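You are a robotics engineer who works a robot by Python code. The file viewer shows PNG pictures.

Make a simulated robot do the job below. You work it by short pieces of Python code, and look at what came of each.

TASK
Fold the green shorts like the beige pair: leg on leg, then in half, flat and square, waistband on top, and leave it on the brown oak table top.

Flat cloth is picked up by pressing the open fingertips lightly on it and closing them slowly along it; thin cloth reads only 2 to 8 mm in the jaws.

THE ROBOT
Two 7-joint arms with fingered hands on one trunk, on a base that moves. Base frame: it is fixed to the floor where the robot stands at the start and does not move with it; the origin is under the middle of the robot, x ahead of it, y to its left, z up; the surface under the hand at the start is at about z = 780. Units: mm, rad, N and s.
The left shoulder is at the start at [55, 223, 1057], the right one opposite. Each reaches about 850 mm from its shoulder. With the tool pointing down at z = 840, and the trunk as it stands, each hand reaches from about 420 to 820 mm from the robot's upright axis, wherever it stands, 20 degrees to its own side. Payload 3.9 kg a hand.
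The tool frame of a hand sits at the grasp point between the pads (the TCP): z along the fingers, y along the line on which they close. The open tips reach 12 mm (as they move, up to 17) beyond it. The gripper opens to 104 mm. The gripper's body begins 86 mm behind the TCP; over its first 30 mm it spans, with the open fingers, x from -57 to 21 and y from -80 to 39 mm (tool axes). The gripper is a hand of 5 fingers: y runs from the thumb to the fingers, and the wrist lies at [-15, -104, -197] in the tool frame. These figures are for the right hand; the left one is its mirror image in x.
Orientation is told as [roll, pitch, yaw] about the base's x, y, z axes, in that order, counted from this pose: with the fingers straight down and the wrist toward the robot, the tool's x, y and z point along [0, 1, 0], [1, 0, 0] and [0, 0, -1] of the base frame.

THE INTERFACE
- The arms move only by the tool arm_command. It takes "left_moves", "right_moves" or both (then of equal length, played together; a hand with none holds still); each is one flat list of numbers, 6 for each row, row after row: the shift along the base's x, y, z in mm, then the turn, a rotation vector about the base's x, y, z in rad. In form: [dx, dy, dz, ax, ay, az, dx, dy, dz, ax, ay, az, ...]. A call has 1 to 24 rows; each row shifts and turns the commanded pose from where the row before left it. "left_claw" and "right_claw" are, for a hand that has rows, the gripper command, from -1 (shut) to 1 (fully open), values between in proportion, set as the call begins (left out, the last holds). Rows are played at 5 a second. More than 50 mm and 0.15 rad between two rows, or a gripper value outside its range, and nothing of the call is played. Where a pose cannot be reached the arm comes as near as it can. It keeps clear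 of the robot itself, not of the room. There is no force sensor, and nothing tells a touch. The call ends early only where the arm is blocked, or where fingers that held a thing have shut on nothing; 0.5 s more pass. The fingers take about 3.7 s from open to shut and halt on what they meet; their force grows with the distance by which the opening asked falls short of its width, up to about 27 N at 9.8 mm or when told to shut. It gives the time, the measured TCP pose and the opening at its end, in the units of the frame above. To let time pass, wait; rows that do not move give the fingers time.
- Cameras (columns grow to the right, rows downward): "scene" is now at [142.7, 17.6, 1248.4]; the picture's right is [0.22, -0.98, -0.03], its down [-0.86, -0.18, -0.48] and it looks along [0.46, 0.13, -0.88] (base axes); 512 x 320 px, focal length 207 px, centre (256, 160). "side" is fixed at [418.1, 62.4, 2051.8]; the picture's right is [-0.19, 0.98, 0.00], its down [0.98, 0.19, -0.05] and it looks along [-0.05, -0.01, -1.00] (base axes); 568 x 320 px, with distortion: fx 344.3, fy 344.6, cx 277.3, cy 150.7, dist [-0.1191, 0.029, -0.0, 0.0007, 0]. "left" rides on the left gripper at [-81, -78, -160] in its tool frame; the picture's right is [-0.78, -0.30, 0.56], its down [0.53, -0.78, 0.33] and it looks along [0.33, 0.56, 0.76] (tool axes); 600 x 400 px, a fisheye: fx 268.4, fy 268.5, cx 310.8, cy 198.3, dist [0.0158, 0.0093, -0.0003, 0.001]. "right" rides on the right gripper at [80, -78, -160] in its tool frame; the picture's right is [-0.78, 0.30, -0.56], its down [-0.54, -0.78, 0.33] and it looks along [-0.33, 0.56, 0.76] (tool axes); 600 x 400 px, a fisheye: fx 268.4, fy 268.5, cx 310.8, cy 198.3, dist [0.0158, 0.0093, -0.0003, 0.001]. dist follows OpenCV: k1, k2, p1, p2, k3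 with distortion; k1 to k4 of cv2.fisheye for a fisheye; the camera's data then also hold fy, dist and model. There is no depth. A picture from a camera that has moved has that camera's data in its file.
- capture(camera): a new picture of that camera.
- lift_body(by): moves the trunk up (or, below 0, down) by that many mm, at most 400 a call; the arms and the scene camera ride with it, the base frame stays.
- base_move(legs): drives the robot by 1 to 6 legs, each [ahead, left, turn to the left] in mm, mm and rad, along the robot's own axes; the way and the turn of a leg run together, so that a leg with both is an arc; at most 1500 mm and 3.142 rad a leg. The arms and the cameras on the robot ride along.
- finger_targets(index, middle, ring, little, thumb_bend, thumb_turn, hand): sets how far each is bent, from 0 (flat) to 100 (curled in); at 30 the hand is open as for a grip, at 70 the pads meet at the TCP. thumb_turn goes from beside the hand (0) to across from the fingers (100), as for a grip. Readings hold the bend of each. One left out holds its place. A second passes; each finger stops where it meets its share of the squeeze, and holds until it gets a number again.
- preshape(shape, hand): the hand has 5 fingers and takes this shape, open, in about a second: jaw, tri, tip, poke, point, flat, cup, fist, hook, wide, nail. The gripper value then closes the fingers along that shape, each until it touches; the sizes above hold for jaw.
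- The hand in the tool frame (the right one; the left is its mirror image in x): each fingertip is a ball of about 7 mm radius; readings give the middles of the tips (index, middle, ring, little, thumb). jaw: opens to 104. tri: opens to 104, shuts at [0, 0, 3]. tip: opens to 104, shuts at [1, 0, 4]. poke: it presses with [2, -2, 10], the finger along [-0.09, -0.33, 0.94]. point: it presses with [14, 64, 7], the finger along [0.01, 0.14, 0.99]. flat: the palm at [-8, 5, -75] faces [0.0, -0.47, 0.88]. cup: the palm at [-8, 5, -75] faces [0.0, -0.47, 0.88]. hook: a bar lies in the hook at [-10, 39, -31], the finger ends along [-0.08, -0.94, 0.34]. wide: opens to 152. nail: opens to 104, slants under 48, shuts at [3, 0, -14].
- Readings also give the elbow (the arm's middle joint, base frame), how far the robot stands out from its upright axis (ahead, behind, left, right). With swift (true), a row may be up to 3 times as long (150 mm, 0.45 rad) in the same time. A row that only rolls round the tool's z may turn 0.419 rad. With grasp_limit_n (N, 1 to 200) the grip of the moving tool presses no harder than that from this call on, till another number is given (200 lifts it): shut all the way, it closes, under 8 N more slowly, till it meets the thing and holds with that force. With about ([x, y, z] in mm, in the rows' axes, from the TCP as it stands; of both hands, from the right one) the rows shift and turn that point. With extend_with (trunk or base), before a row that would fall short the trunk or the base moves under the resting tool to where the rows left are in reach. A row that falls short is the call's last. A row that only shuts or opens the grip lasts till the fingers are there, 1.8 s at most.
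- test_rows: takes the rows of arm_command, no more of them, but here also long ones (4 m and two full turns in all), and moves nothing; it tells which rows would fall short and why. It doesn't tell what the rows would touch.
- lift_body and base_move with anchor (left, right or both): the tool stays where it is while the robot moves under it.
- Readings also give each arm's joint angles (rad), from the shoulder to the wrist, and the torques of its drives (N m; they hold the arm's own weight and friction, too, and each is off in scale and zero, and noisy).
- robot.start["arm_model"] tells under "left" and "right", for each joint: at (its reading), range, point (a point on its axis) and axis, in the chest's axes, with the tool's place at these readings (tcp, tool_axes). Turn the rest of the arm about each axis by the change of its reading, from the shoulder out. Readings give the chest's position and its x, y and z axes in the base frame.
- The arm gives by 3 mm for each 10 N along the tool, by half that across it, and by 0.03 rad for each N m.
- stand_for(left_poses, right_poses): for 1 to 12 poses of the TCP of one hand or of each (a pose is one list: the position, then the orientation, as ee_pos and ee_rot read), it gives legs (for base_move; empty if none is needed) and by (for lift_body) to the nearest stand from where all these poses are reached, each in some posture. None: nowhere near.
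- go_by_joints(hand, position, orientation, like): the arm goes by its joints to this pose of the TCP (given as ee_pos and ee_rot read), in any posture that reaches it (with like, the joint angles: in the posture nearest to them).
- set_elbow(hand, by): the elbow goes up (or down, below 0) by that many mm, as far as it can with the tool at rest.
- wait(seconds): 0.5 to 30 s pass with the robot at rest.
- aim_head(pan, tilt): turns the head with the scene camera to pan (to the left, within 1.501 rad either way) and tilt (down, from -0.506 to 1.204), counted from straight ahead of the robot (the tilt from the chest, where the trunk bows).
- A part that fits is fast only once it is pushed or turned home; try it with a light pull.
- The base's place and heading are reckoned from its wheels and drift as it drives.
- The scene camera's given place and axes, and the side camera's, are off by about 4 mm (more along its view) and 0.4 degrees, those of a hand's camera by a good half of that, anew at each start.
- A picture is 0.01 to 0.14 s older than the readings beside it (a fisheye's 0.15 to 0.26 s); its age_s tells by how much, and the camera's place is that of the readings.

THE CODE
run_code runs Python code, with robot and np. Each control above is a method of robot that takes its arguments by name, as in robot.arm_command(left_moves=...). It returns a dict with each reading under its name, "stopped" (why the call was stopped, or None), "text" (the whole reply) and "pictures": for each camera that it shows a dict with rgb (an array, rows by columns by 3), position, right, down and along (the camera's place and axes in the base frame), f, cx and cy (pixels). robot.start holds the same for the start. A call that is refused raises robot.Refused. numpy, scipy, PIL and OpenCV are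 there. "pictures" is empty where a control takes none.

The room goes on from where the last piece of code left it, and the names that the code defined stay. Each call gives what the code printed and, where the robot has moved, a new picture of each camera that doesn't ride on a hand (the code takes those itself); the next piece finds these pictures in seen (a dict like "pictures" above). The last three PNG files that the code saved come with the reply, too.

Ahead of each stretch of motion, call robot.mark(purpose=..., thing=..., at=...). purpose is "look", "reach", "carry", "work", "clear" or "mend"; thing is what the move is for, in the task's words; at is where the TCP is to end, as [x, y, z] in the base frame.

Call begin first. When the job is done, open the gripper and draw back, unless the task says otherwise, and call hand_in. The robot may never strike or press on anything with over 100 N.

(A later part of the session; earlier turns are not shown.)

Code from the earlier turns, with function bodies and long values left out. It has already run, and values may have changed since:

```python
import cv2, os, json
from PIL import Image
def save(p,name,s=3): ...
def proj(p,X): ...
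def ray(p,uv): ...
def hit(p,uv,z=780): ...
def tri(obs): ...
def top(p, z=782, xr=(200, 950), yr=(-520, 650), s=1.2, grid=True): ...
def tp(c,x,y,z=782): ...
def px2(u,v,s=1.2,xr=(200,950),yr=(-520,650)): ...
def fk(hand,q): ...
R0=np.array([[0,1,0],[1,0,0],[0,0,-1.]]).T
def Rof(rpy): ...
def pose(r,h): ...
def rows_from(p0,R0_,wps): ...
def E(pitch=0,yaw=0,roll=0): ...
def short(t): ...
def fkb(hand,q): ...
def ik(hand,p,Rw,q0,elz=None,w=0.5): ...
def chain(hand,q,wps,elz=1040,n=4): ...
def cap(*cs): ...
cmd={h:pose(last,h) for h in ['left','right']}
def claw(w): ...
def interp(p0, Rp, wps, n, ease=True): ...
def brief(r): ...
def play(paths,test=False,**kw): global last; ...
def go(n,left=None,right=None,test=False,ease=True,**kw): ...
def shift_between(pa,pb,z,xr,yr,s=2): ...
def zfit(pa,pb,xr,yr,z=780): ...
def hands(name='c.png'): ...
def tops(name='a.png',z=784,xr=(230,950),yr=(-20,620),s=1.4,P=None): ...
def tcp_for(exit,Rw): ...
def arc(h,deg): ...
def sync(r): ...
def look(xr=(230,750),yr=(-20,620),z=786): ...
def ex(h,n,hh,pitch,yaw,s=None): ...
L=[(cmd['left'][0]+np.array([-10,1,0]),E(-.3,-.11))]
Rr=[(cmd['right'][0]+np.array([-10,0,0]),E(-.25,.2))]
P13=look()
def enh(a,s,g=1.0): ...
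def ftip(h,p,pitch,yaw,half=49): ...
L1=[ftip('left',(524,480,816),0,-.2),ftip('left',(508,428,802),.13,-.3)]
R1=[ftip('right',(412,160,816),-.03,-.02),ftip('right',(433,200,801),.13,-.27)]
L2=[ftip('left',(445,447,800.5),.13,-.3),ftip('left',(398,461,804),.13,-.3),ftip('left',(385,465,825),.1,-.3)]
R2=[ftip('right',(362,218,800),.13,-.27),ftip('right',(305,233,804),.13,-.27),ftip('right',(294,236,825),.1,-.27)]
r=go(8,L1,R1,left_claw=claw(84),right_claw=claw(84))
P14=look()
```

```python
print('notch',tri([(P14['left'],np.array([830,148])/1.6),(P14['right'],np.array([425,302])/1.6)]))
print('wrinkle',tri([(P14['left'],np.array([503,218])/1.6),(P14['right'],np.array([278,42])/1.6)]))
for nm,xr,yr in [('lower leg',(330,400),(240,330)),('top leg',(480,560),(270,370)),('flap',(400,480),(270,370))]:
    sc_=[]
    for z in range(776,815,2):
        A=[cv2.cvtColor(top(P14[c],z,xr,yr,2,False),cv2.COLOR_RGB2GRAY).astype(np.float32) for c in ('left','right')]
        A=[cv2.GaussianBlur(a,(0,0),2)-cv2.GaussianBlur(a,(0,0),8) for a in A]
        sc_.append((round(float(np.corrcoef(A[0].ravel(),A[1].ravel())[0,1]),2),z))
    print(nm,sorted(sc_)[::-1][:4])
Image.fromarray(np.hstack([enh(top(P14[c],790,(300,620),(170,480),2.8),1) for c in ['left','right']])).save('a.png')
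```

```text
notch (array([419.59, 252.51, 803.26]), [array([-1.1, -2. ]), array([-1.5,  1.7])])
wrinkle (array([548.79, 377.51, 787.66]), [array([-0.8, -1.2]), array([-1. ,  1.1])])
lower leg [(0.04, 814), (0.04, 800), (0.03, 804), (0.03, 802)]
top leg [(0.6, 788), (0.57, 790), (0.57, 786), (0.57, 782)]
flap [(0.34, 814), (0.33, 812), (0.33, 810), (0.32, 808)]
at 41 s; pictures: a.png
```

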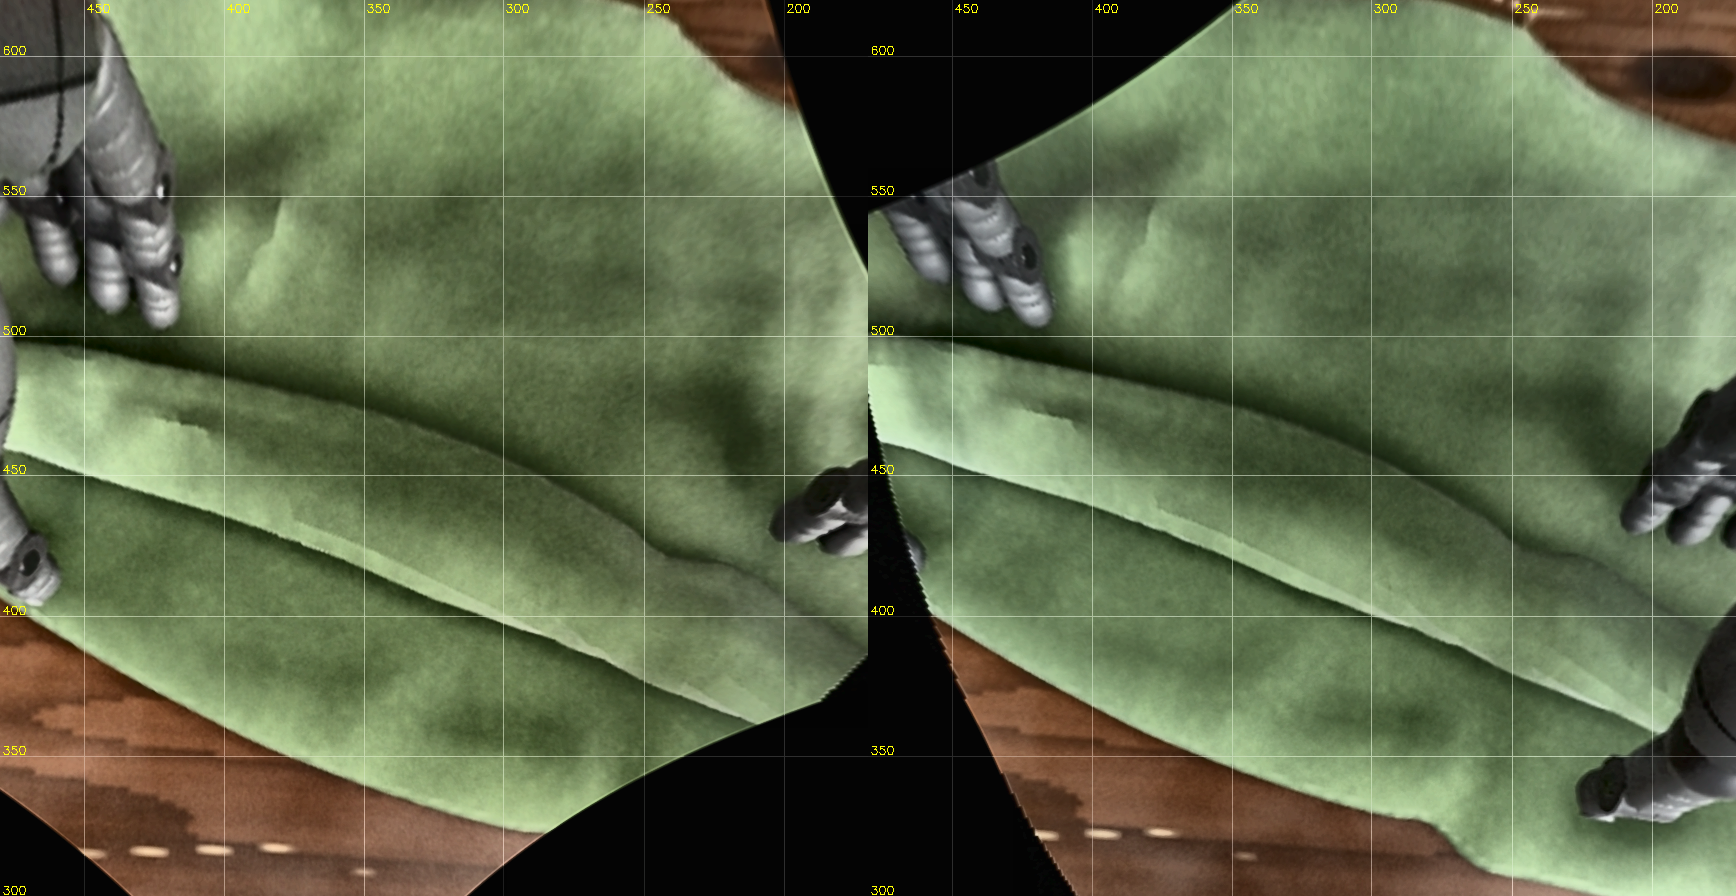

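```python
L2=[ftip('left',(497,431,797),.13,-.3),ftip('left',(470,440,796.5),.13,-.3),ftip('left',(440,449,797.5),.13,-.3)]
R2=[ftip('right',(421,203,796),.13,-.27),ftip('right',(390,211,796),.13,-.27),ftip('right',(355,220,797.5),.13,-.27)]
r=go(8,L2,R2); brief(r)
P15=look()
```

```text
t 43.2 stopped None base [-165.5, 259.8, -0.011]
left [390.5, 459.1, 809.2] [-0.002, 0.127, -0.3] w 84.2 cmd [393.2 460.3 807.8] 
   q [1.218, 0.798, -0.991, 1.785, 0.991, -1.379, 0.545] tq [16.04, 2.21, 7.16, 2.44, -0.27, 0.54, -0.04] 
   tips [[-6.4, 48.6, 3.9], [10.4, 49.1, 3.7], [27.0, 50.1, 0.2], [43.9, 49.5, -14.8], [-0.3, -50.2, 2.9]] [38.0, 38.0, 38.0, 38.0, 37.0, 98.0]
right [307.7, 234.9, 808.8] [0.002, 0.129, -0.269] w 85.9 cmd [309.5 235.7 807.8] 
   q [1.524, 0.358, -1.473, 1.92, -2.257, 1.761, -1.41] tq [15.41, -1.49, 6.54, 0.23, -0.62, 0.03, 0.0] 
   tips [[6.7, 49.3, 3.3], [-11.5, 49.7, 4.2], [-27.5, 48.3, 0.2], [-41.7, 47.9, -15.2], [0.6, -49.4, 2.4]] [38.0, 37.0, 38.0, 40.0, 37.0, 98.0]
at 43 s; pictures: scene, side, c.png, a.png, s.png
```

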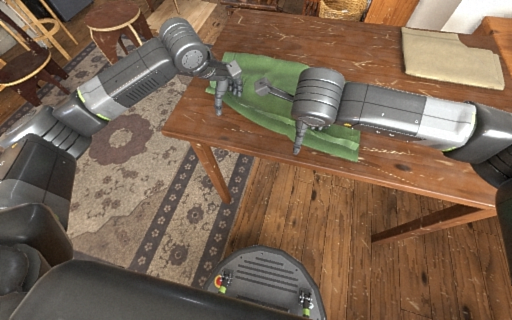

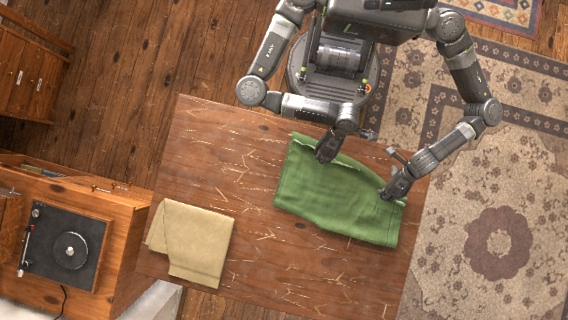

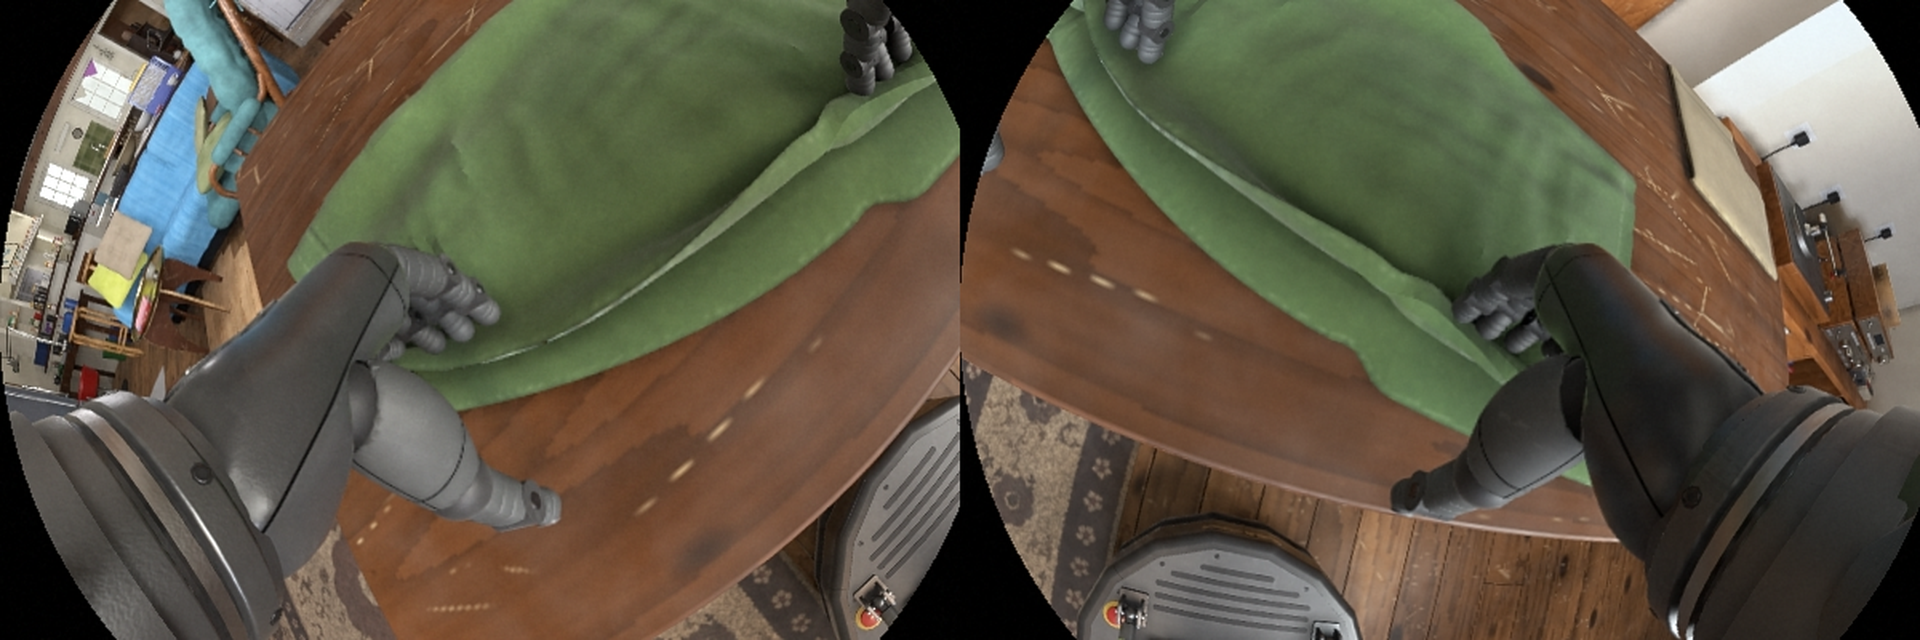

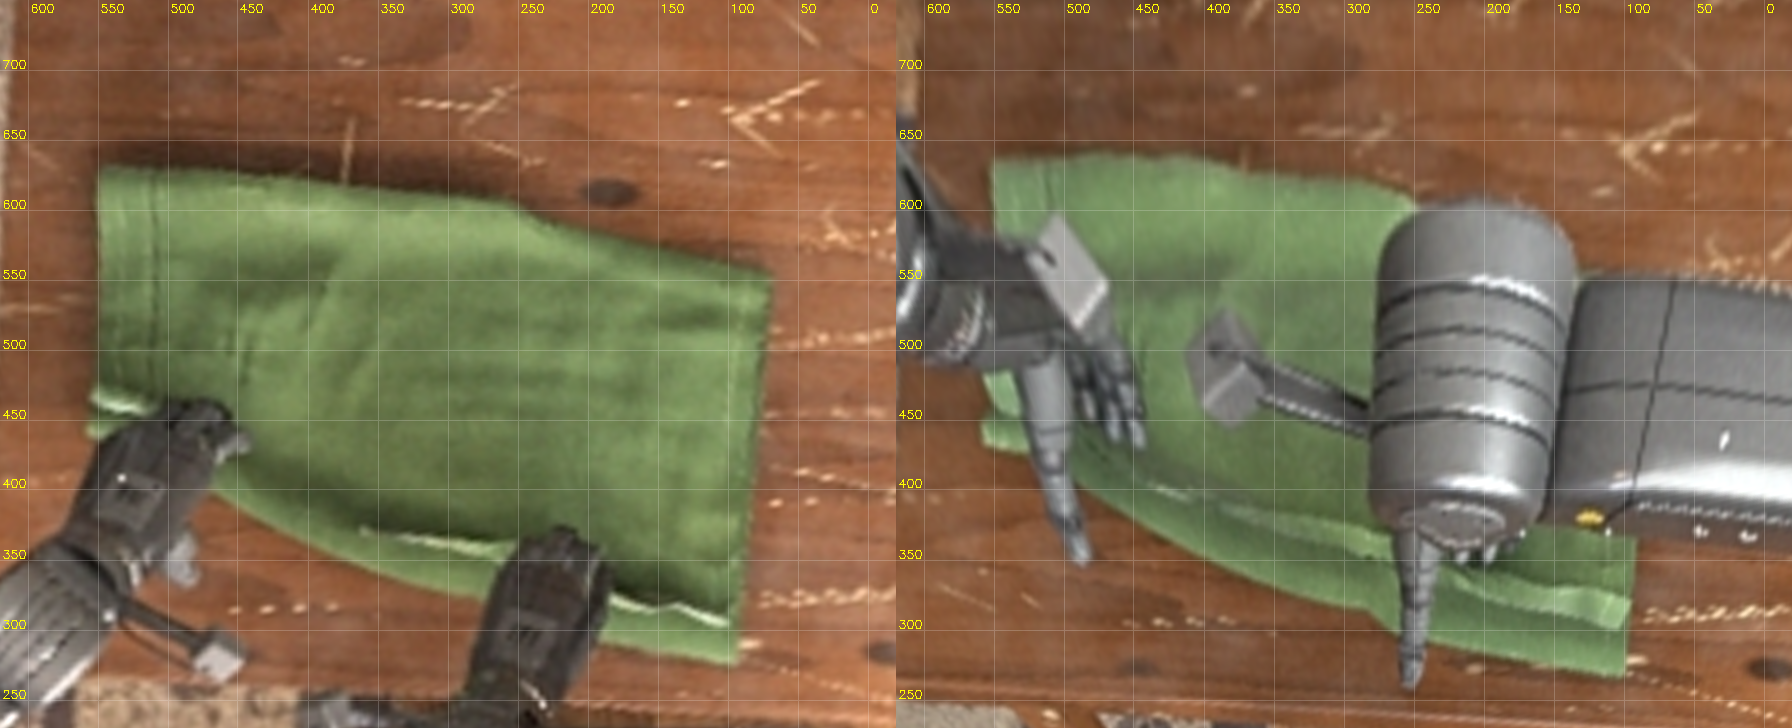

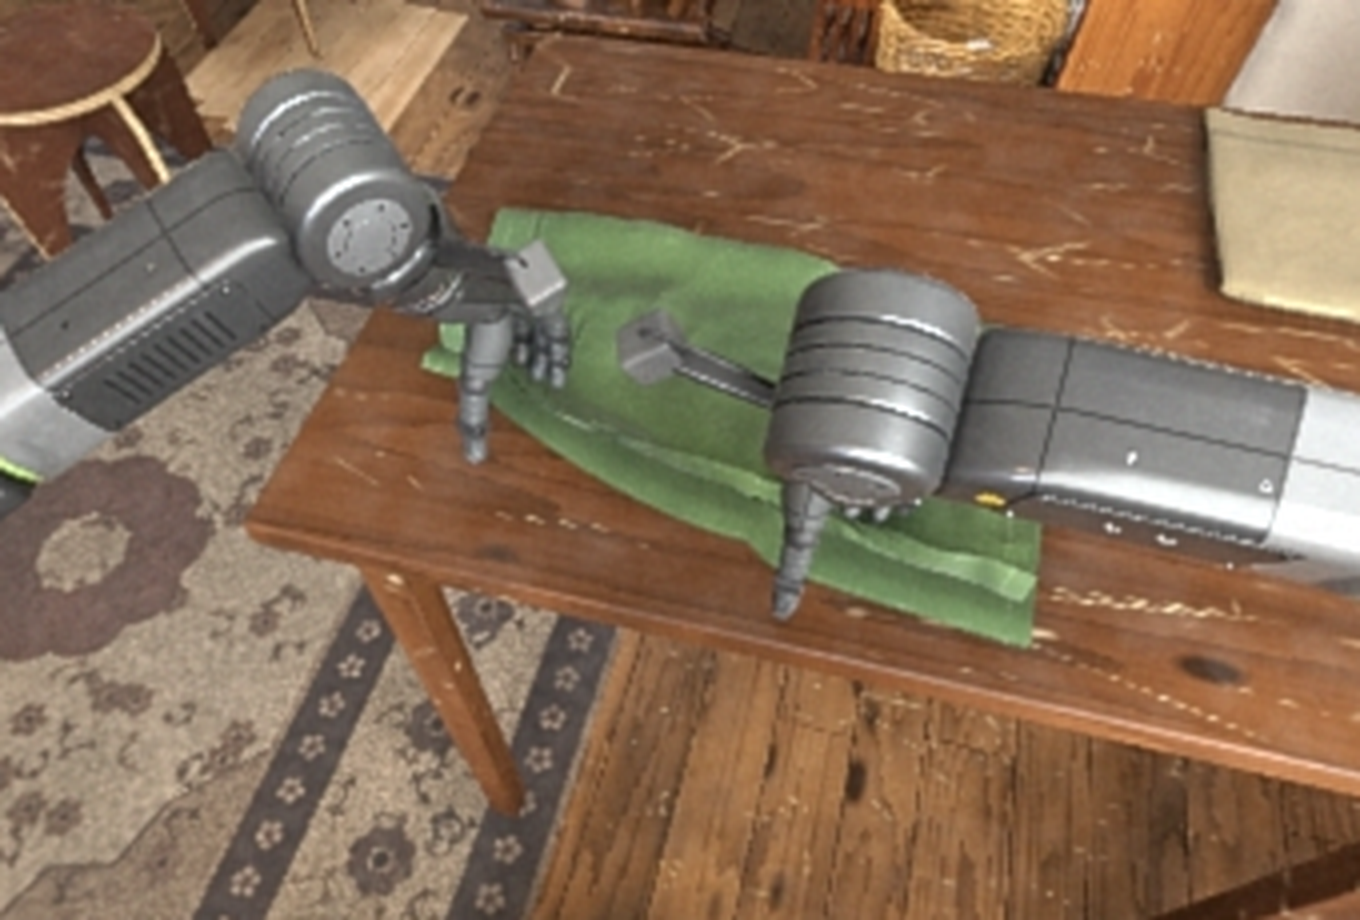

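```python
L2=[ftip('left',(410,458,798),.13,-.3),ftip('left',(388,465,799),.13,-.3),ftip('left',(368,471,812),.1,-.3)]
R2=[ftip('right',(320,229,797.5),.13,-.27),ftip('right',(295,235,799),.13,-.27),ftip('right',(275,240,812),.1,-.27)]
print(go(8,L2,R2,test=True))
r=go(8,L2,R2); brief(r)
P16=look()
```

```text
every row is in reach
t 45.6 stopped None base [-165.5, 259.8, -0.011]
left [318.0, 480.9, 822.2] [-0.002, 0.099, -0.298] w 84.2 cmd [320.9 482.4 820.9] 
   q [1.134, 1.007, -0.939, 2.094, 1.021, -1.381, 0.663] tq [12.89, 3.67, 6.63, 1.89, -0.35, 0.52, -0.1] 
   tips [[-6.4, 48.6, 3.9], [10.4, 49.1, 3.7], [27.0, 50.1, 0.2], [43.9, 49.5, -14.8], [-0.3, -50.2, 2.9]] [38.0, 38.0, 38.0, 38.0, 37.0, 98.0]
right [226.9, 254.7, 821.8] [0.002, 0.101, -0.269] w 85.9 cmd [229.2 255.8 820.9] 
   q [1.768, 0.265, -1.702, 2.145, -2.066, 1.744, -1.014] tq [14.1, -1.26, 6.24, -0.88, -0.66, 0.37, 0.01] 
   tips [[6.7, 49.3, 3.3], [-11.0, 50.4, 4.5], [-27.5, 48.3, 0.2], [-41.7, 47.9, -15.2], [0.6, -49.4, 2.4]] [38.0, 37.0, 38.0, 40.0, 37.0, 98.0]
at 46 s; pictures: scene, side, c.png, a.png, s.png
```

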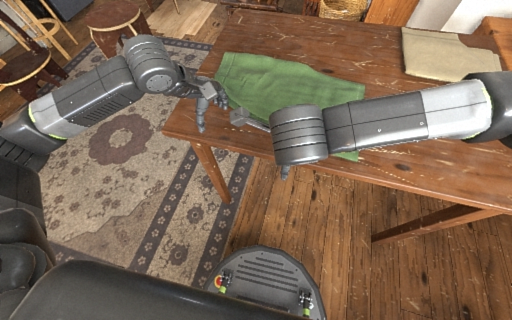

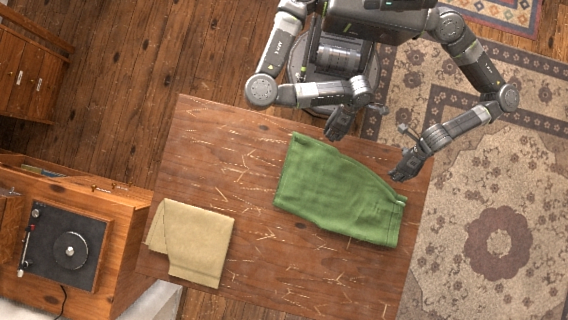

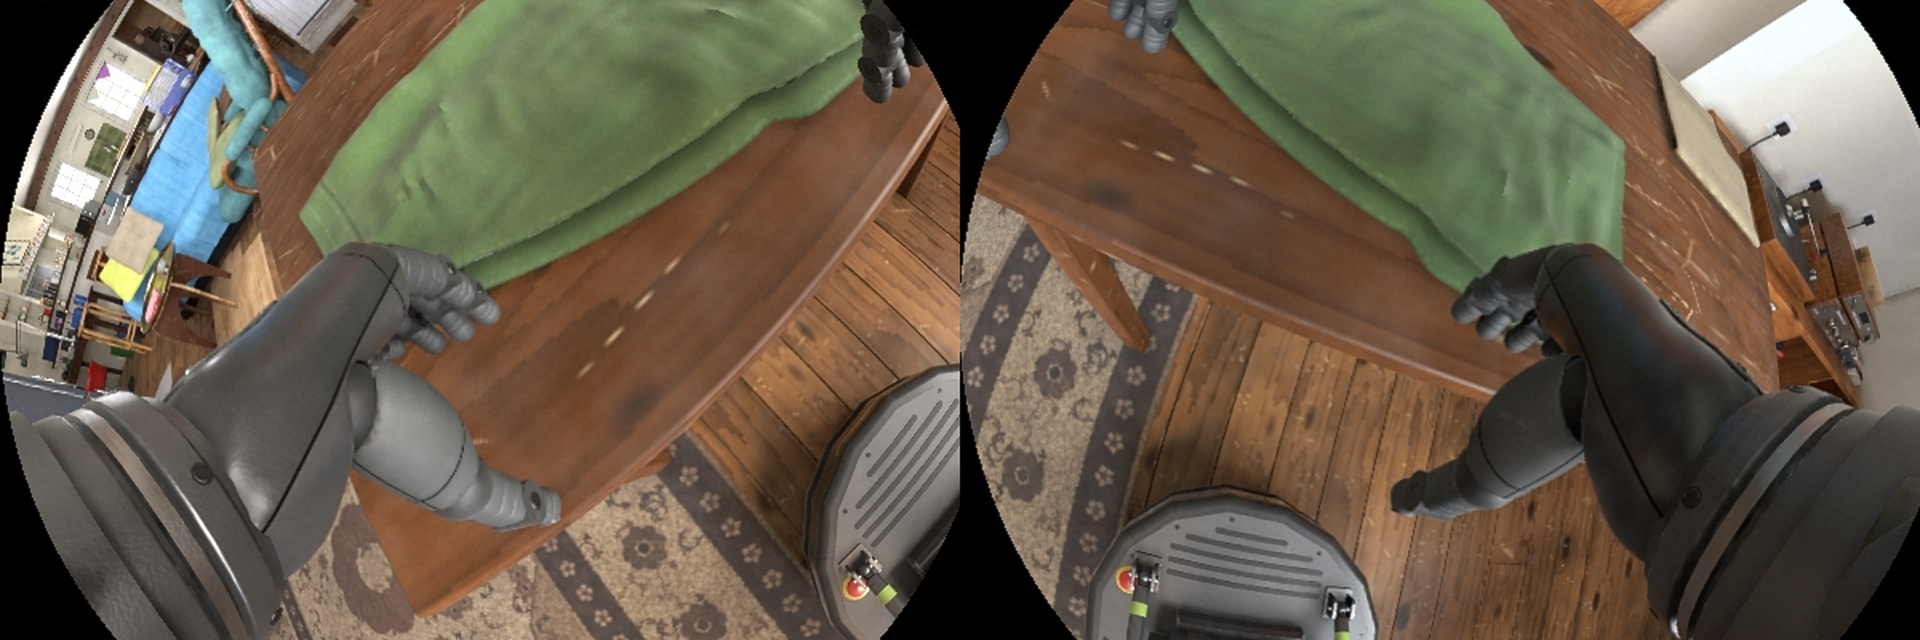

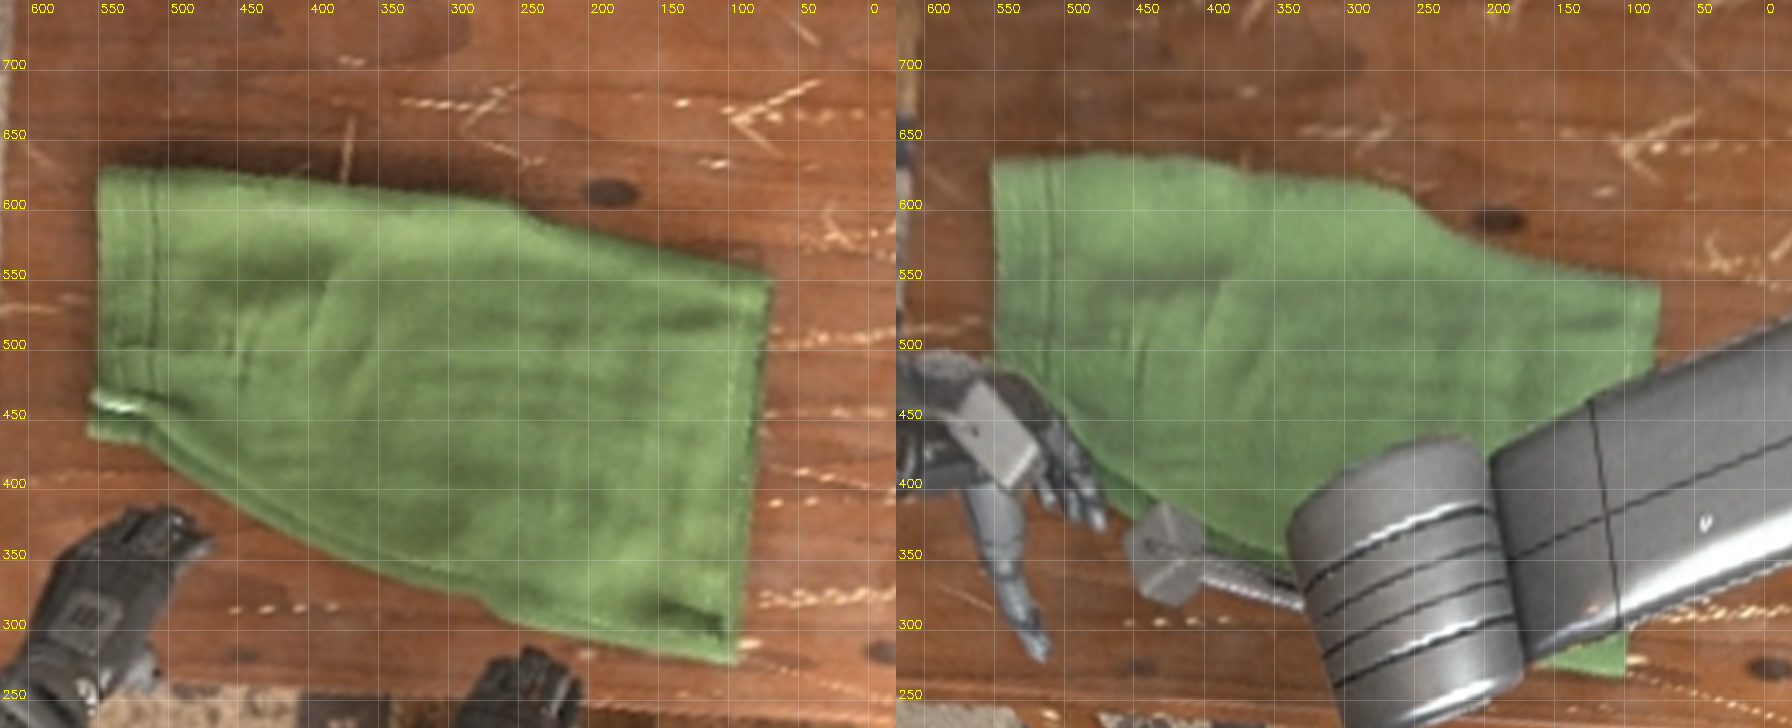

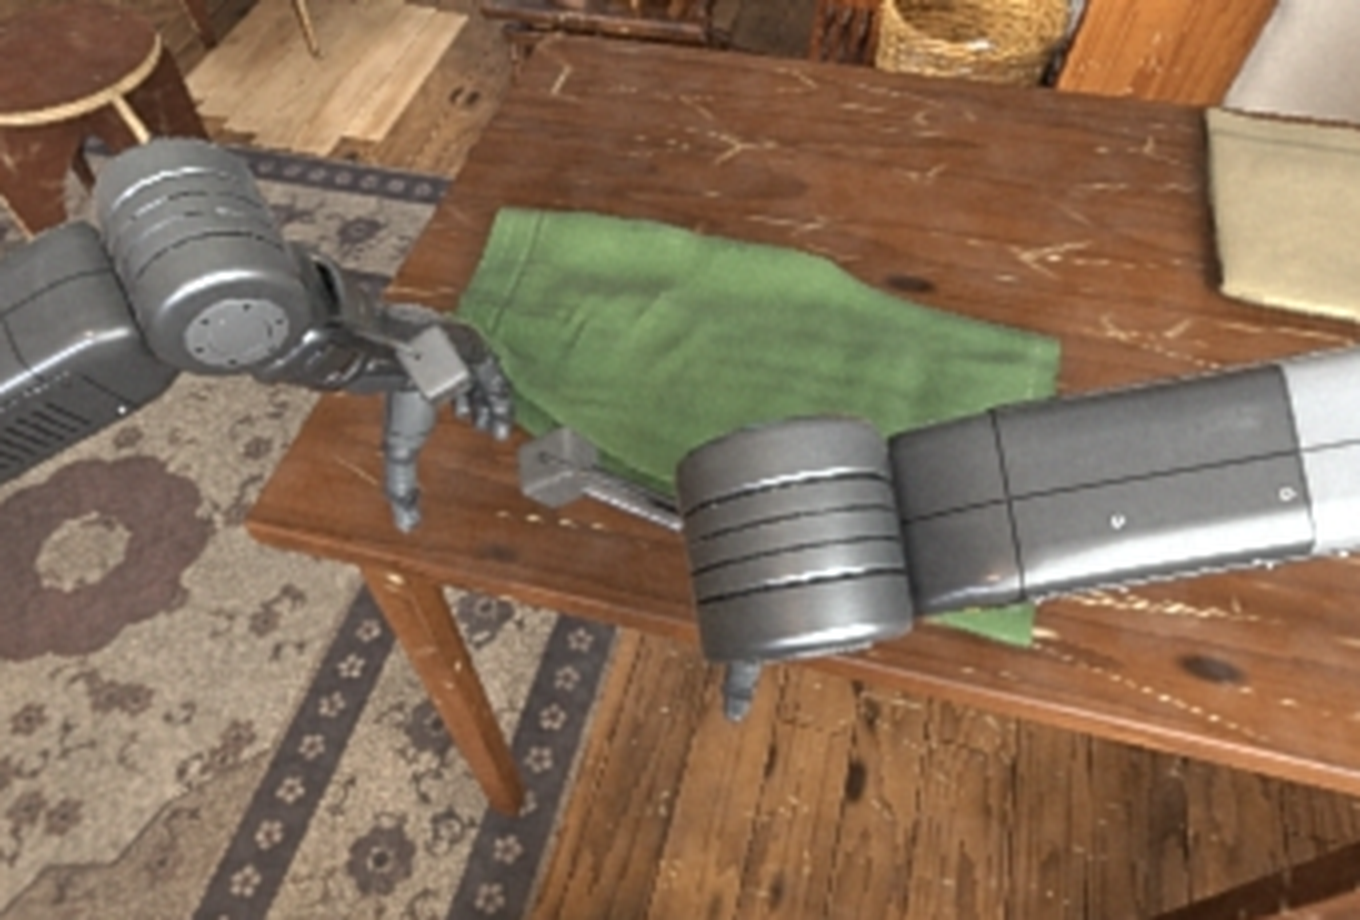

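```python
L1=[ftip('left',(410,492,840),.1,-.22),ftip('left',(470,520,842),.11,-.14),ftip('left',(497,526,818),.13,-.1)]
R1=[ftip('right',(295,190,838),.1,-.22),ftip('right',(325,135,836),.11,-.16),ftip('right',(345,117,812),.13,-.12)]
print(go(9,L1,R1,test=True))
robot.mark(purpose="work",thing="green shorts",at=[225,125,820])
r=go(9,L1,R1); brief(r)
P17=look(); hands('s.png')
```

```text
every row is in reach
t 47.8 stopped None base [-165.5, 259.8, -0.011]
left [445.5, 526.3, 829.6] [-0.002, 0.129, -0.099] w 84.2 cmd [448.9 527.8 828.3] 
   q [1.297, 0.796, -0.965, 1.546, 1.0, -1.386, 0.515] tq [16.27, 2.88, 7.2, 3.19, -0.4, 0.74, 0.04] 
   tips [[-6.4, 48.6, 3.9], [10.4, 49.1, 3.7], [27.0, 50.1, 0.2], [43.9, 49.5, -14.8], [-0.3, -50.2, 2.9]] [38.0, 38.0, 38.0, 38.0, 37.0, 98.0]
right [295.9, 124.1, 823.3] [0.002, 0.129, -0.122] w 85.9 cmd [297.6 125.7 822.3] 
   q [1.787, 0.754, -1.721, 2.15, -2.119, 1.438, -1.566] tq [13.36, -0.81, 6.35, -0.87, -0.92, -0.07, 0.04] 
   tips [[6.7, 49.3, 3.3], [-11.0, 50.4, 4.5], [-27.5, 48.3, 0.2], [-41.7, 47.9, -15.2], [0.6, -49.4, 2.4]] [38.0, 37.0, 38.0, 40.0, 37.0, 98.0]
at 48 s; pictures: scene, side, c.png, a.png, s.png
```

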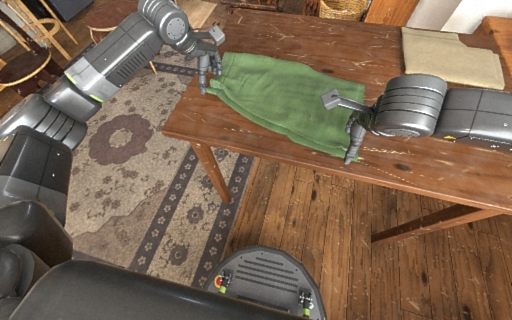

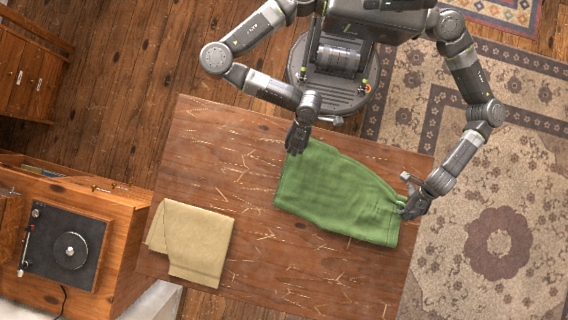

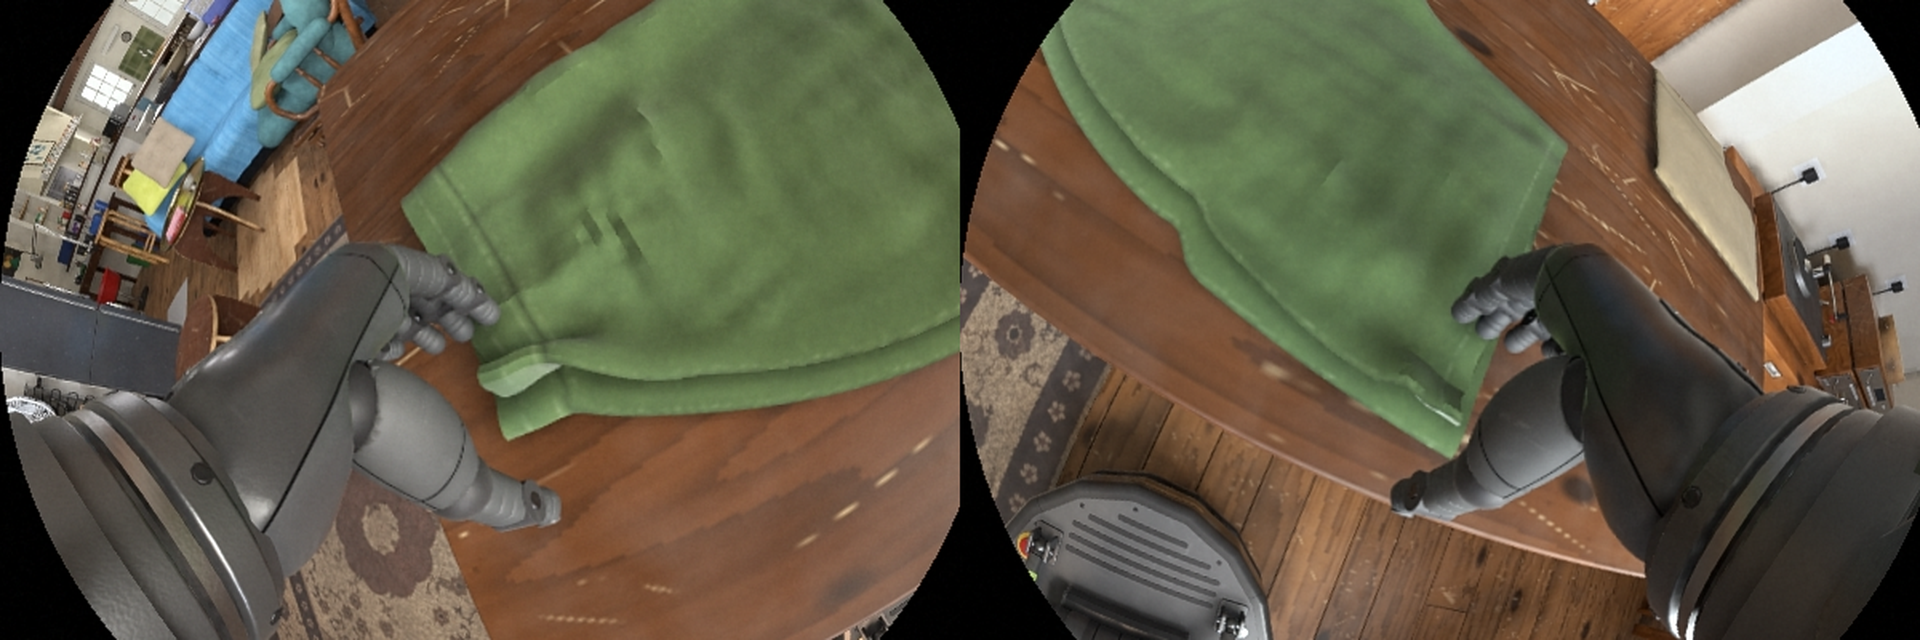

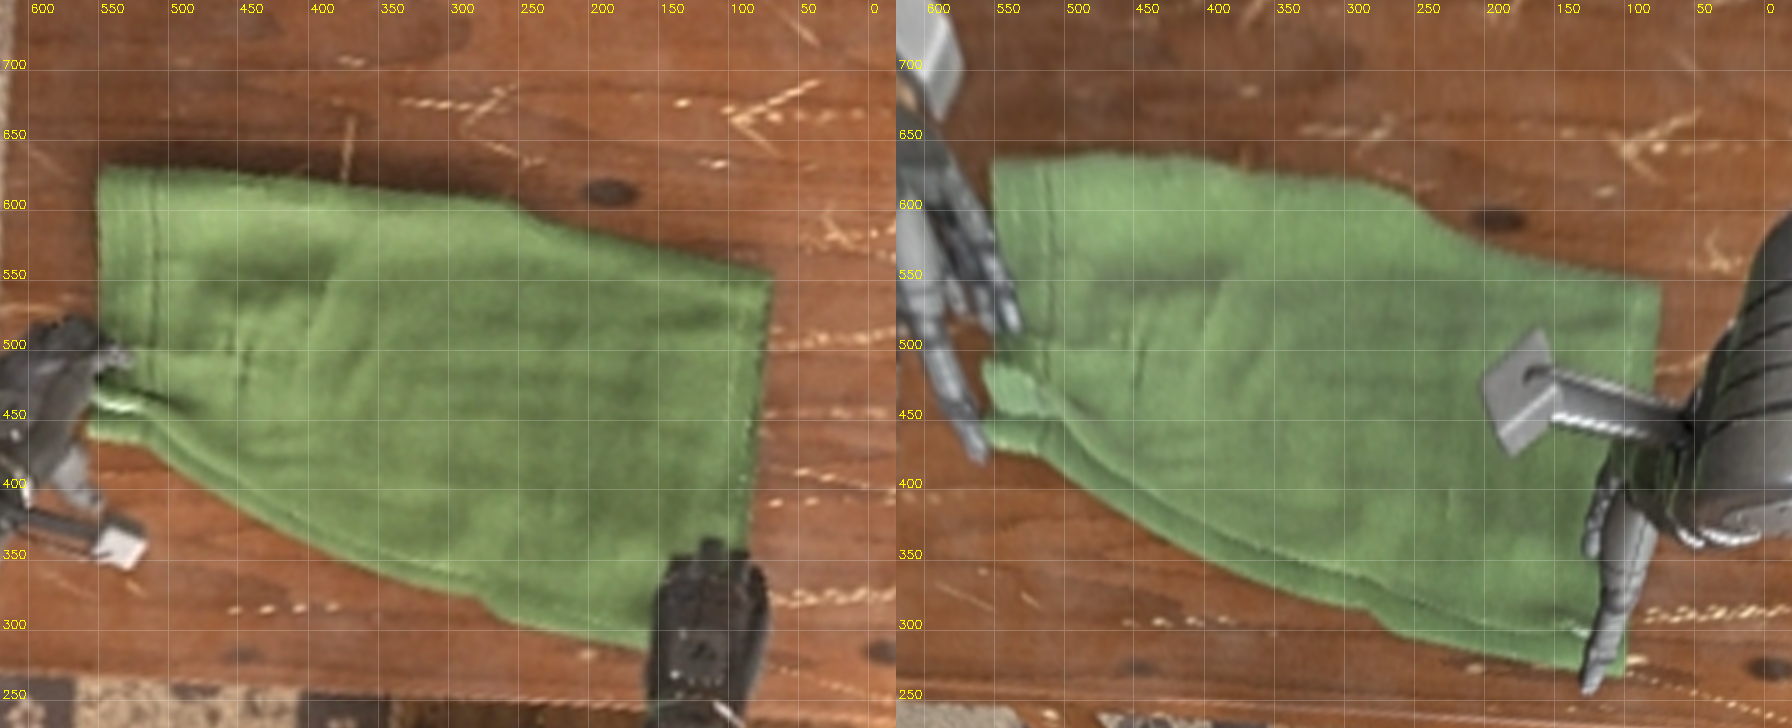

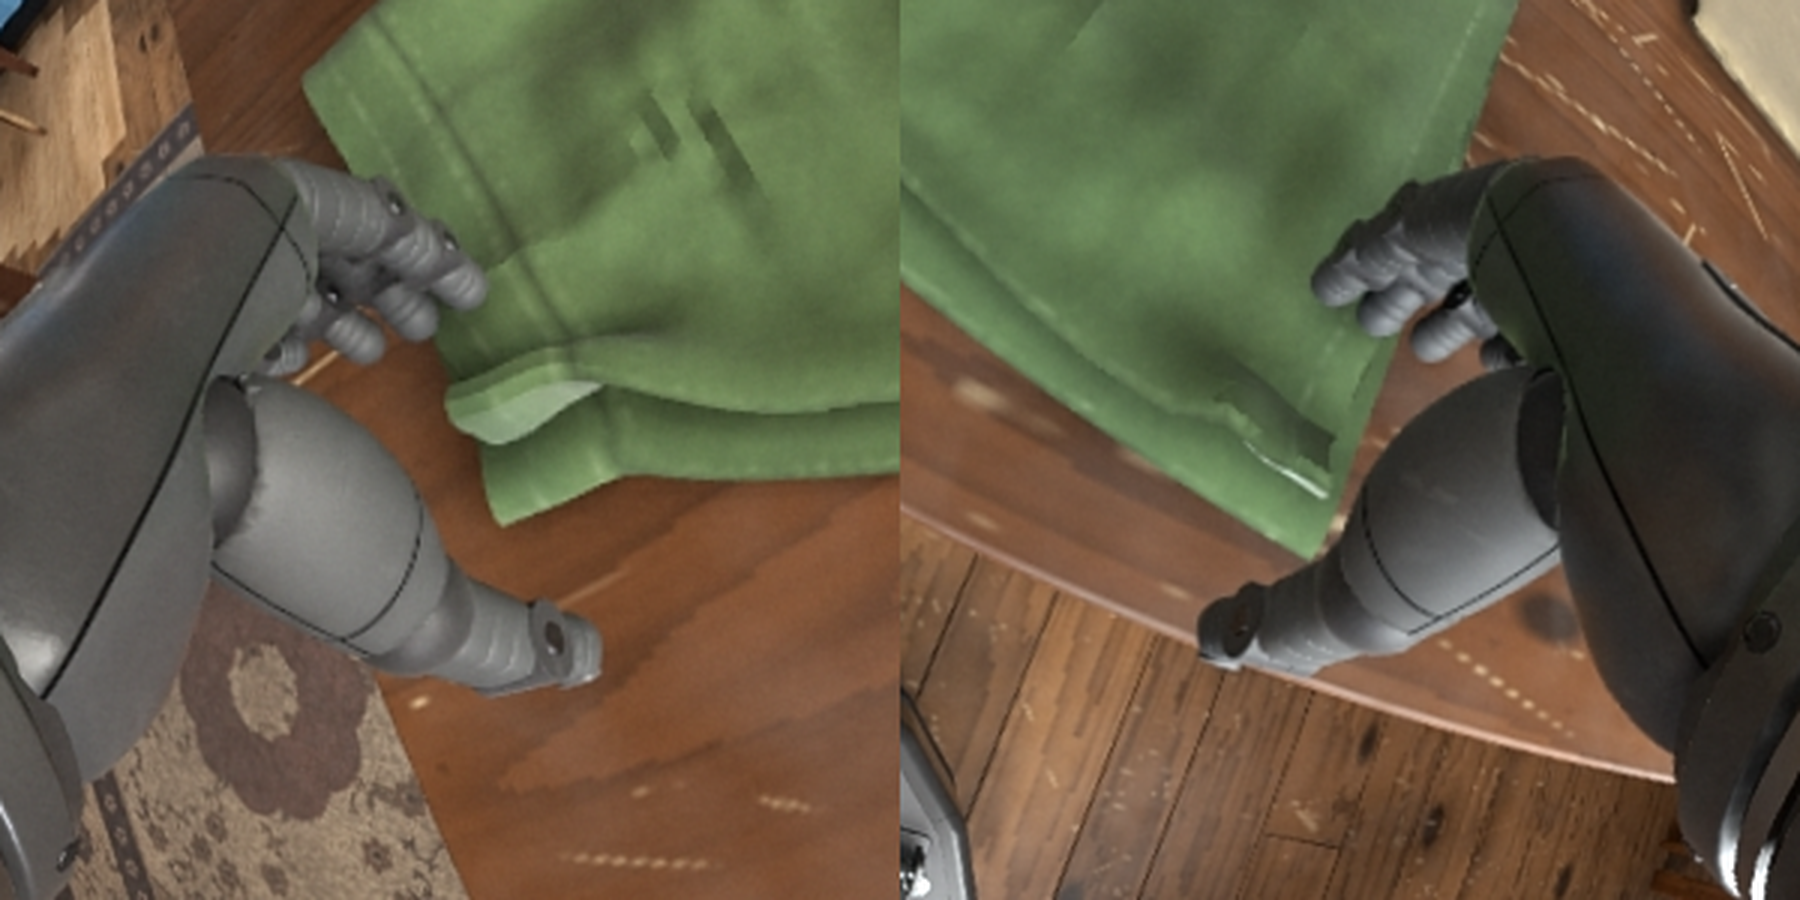

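```python
L2=[ftip('left',(486,526,803),.13,-.1),ftip('left',(462,528,801),.13,-.1),ftip('left',(450,529,798),.13,-.1),ftip('left',(446,529,793.5),.13,-.1)]
R2=[ftip('right',(327,116,799),.13,-.12),ftip('right',(304,117,798),.13,-.12),ftip('right',(293,118,796),.13,-.12),ftip('right',(289,118,792.5),.13,-.12)]
r=go(8,L2,R2); brief(r); hands('b.png')
L2=[ftip('left',(445,529,815),.12,-.1),ftip('left',(440,529,850),.1,-.1)]
R2=[ftip('right',(289,118,815),.12,-.12),ftip('right',(292,112,850),.1,-.1)]
robot.mark(purpose="clear",thing="green shorts",at=[float(v) for v in R2[-1][0].round()])
r=go(4,L2,R2); brief(r)
P18=cap('left','right','side','scene')
Image.fromarray(np.hstack([top(P18[c],786,(230,750),(-20,620),1.4) for c in ['side','scene']])).save('a.png');hands('c.png')
```

```text
t 50.0 stopped None base [-165.5, 259.8, -0.011]
left [394.8, 529.0, 805.7] [-0.002, 0.127, -0.1] w 84.6 cmd [397.9 530.8 803.8] 
   q [1.178, 0.918, -0.951, 1.768, 0.977, -1.361, 0.623] tq [14.01, 4.07, 6.72, 2.75, -0.22, 0.4, -0.04] 
   tips [[-6.2, 49.0, 4.1], [10.7, 50.0, 3.7], [27.0, 50.1, 0.2], [43.9, 49.5, -14.8], [-0.3, -50.2, 2.9]] [38.0, 37.0, 38.0, 38.0, 37.0, 98.0]
right [239.6, 125.7, 804.1] [0.002, 0.127, -0.122] w 85.9 cmd [241.6 126.7 802.8] 
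   q [1.737, 0.777, -1.752, 2.337, -2.208, 1.511, -1.408] tq [12.36, -0.62, 5.79, -0.38, -0.74, 0.03, 0.02] 
   tips [[6.7, 49.3, 3.3], [-11.0, 50.4, 4.5], [-27.5, 48.3, 0.2], [-41.7, 47.9, -15.2], [0.6, -49.4, 2.4]] [38.0, 37.0, 38.0, 40.0, 37.0, 98.0]
t 51.2 stopped None base [-165.5, 259.8, -0.011]
left [387.9, 529.1, 860.2] [0.005, 0.101, -0.098] w 84.0 cmd [391.6 530.8 858.9] 
   q [1.257, 0.937, -0.904, 1.826, 1.028, -1.463, 0.632] tq [15.18, 3.23, 7.1, 1.81, -0.37, 0.51, -0.04] 
   tips [[-6.2, 49.0, 4.1], [11.5, 49.4, 4.5], [27.0, 50.1, 0.2], [43.9, 49.5, -14.8], [-0.3, -50.2, 2.9]] [38.0, 38.0, 38.0, 38.0, 37.0, 98.0]
right [241.6, 118.1, 859.5] [0.002, 0.103, -0.101] w 85.9 cmd [244.2 119.8 858.9] 
   q [1.861, 0.819, -1.676, 2.365, -2.058, 1.543, -1.48] tq [12.79, -1.33, 6.07, -1.45, -0.78, -0.01, 0.03] 
   tips [[6.7, 49.3, 3.3], [-11.0, 50.4, 4.5], [-27.5, 48.3, 0.2], [-41.7, 47.9, -15.2], [0.6, -49.4, 2.4]] [38.0, 37.0, 38.0, 40.0, 37.0, 98.0]
at 51 s; pictures: scene, side, b.png, a.png, c.png
```

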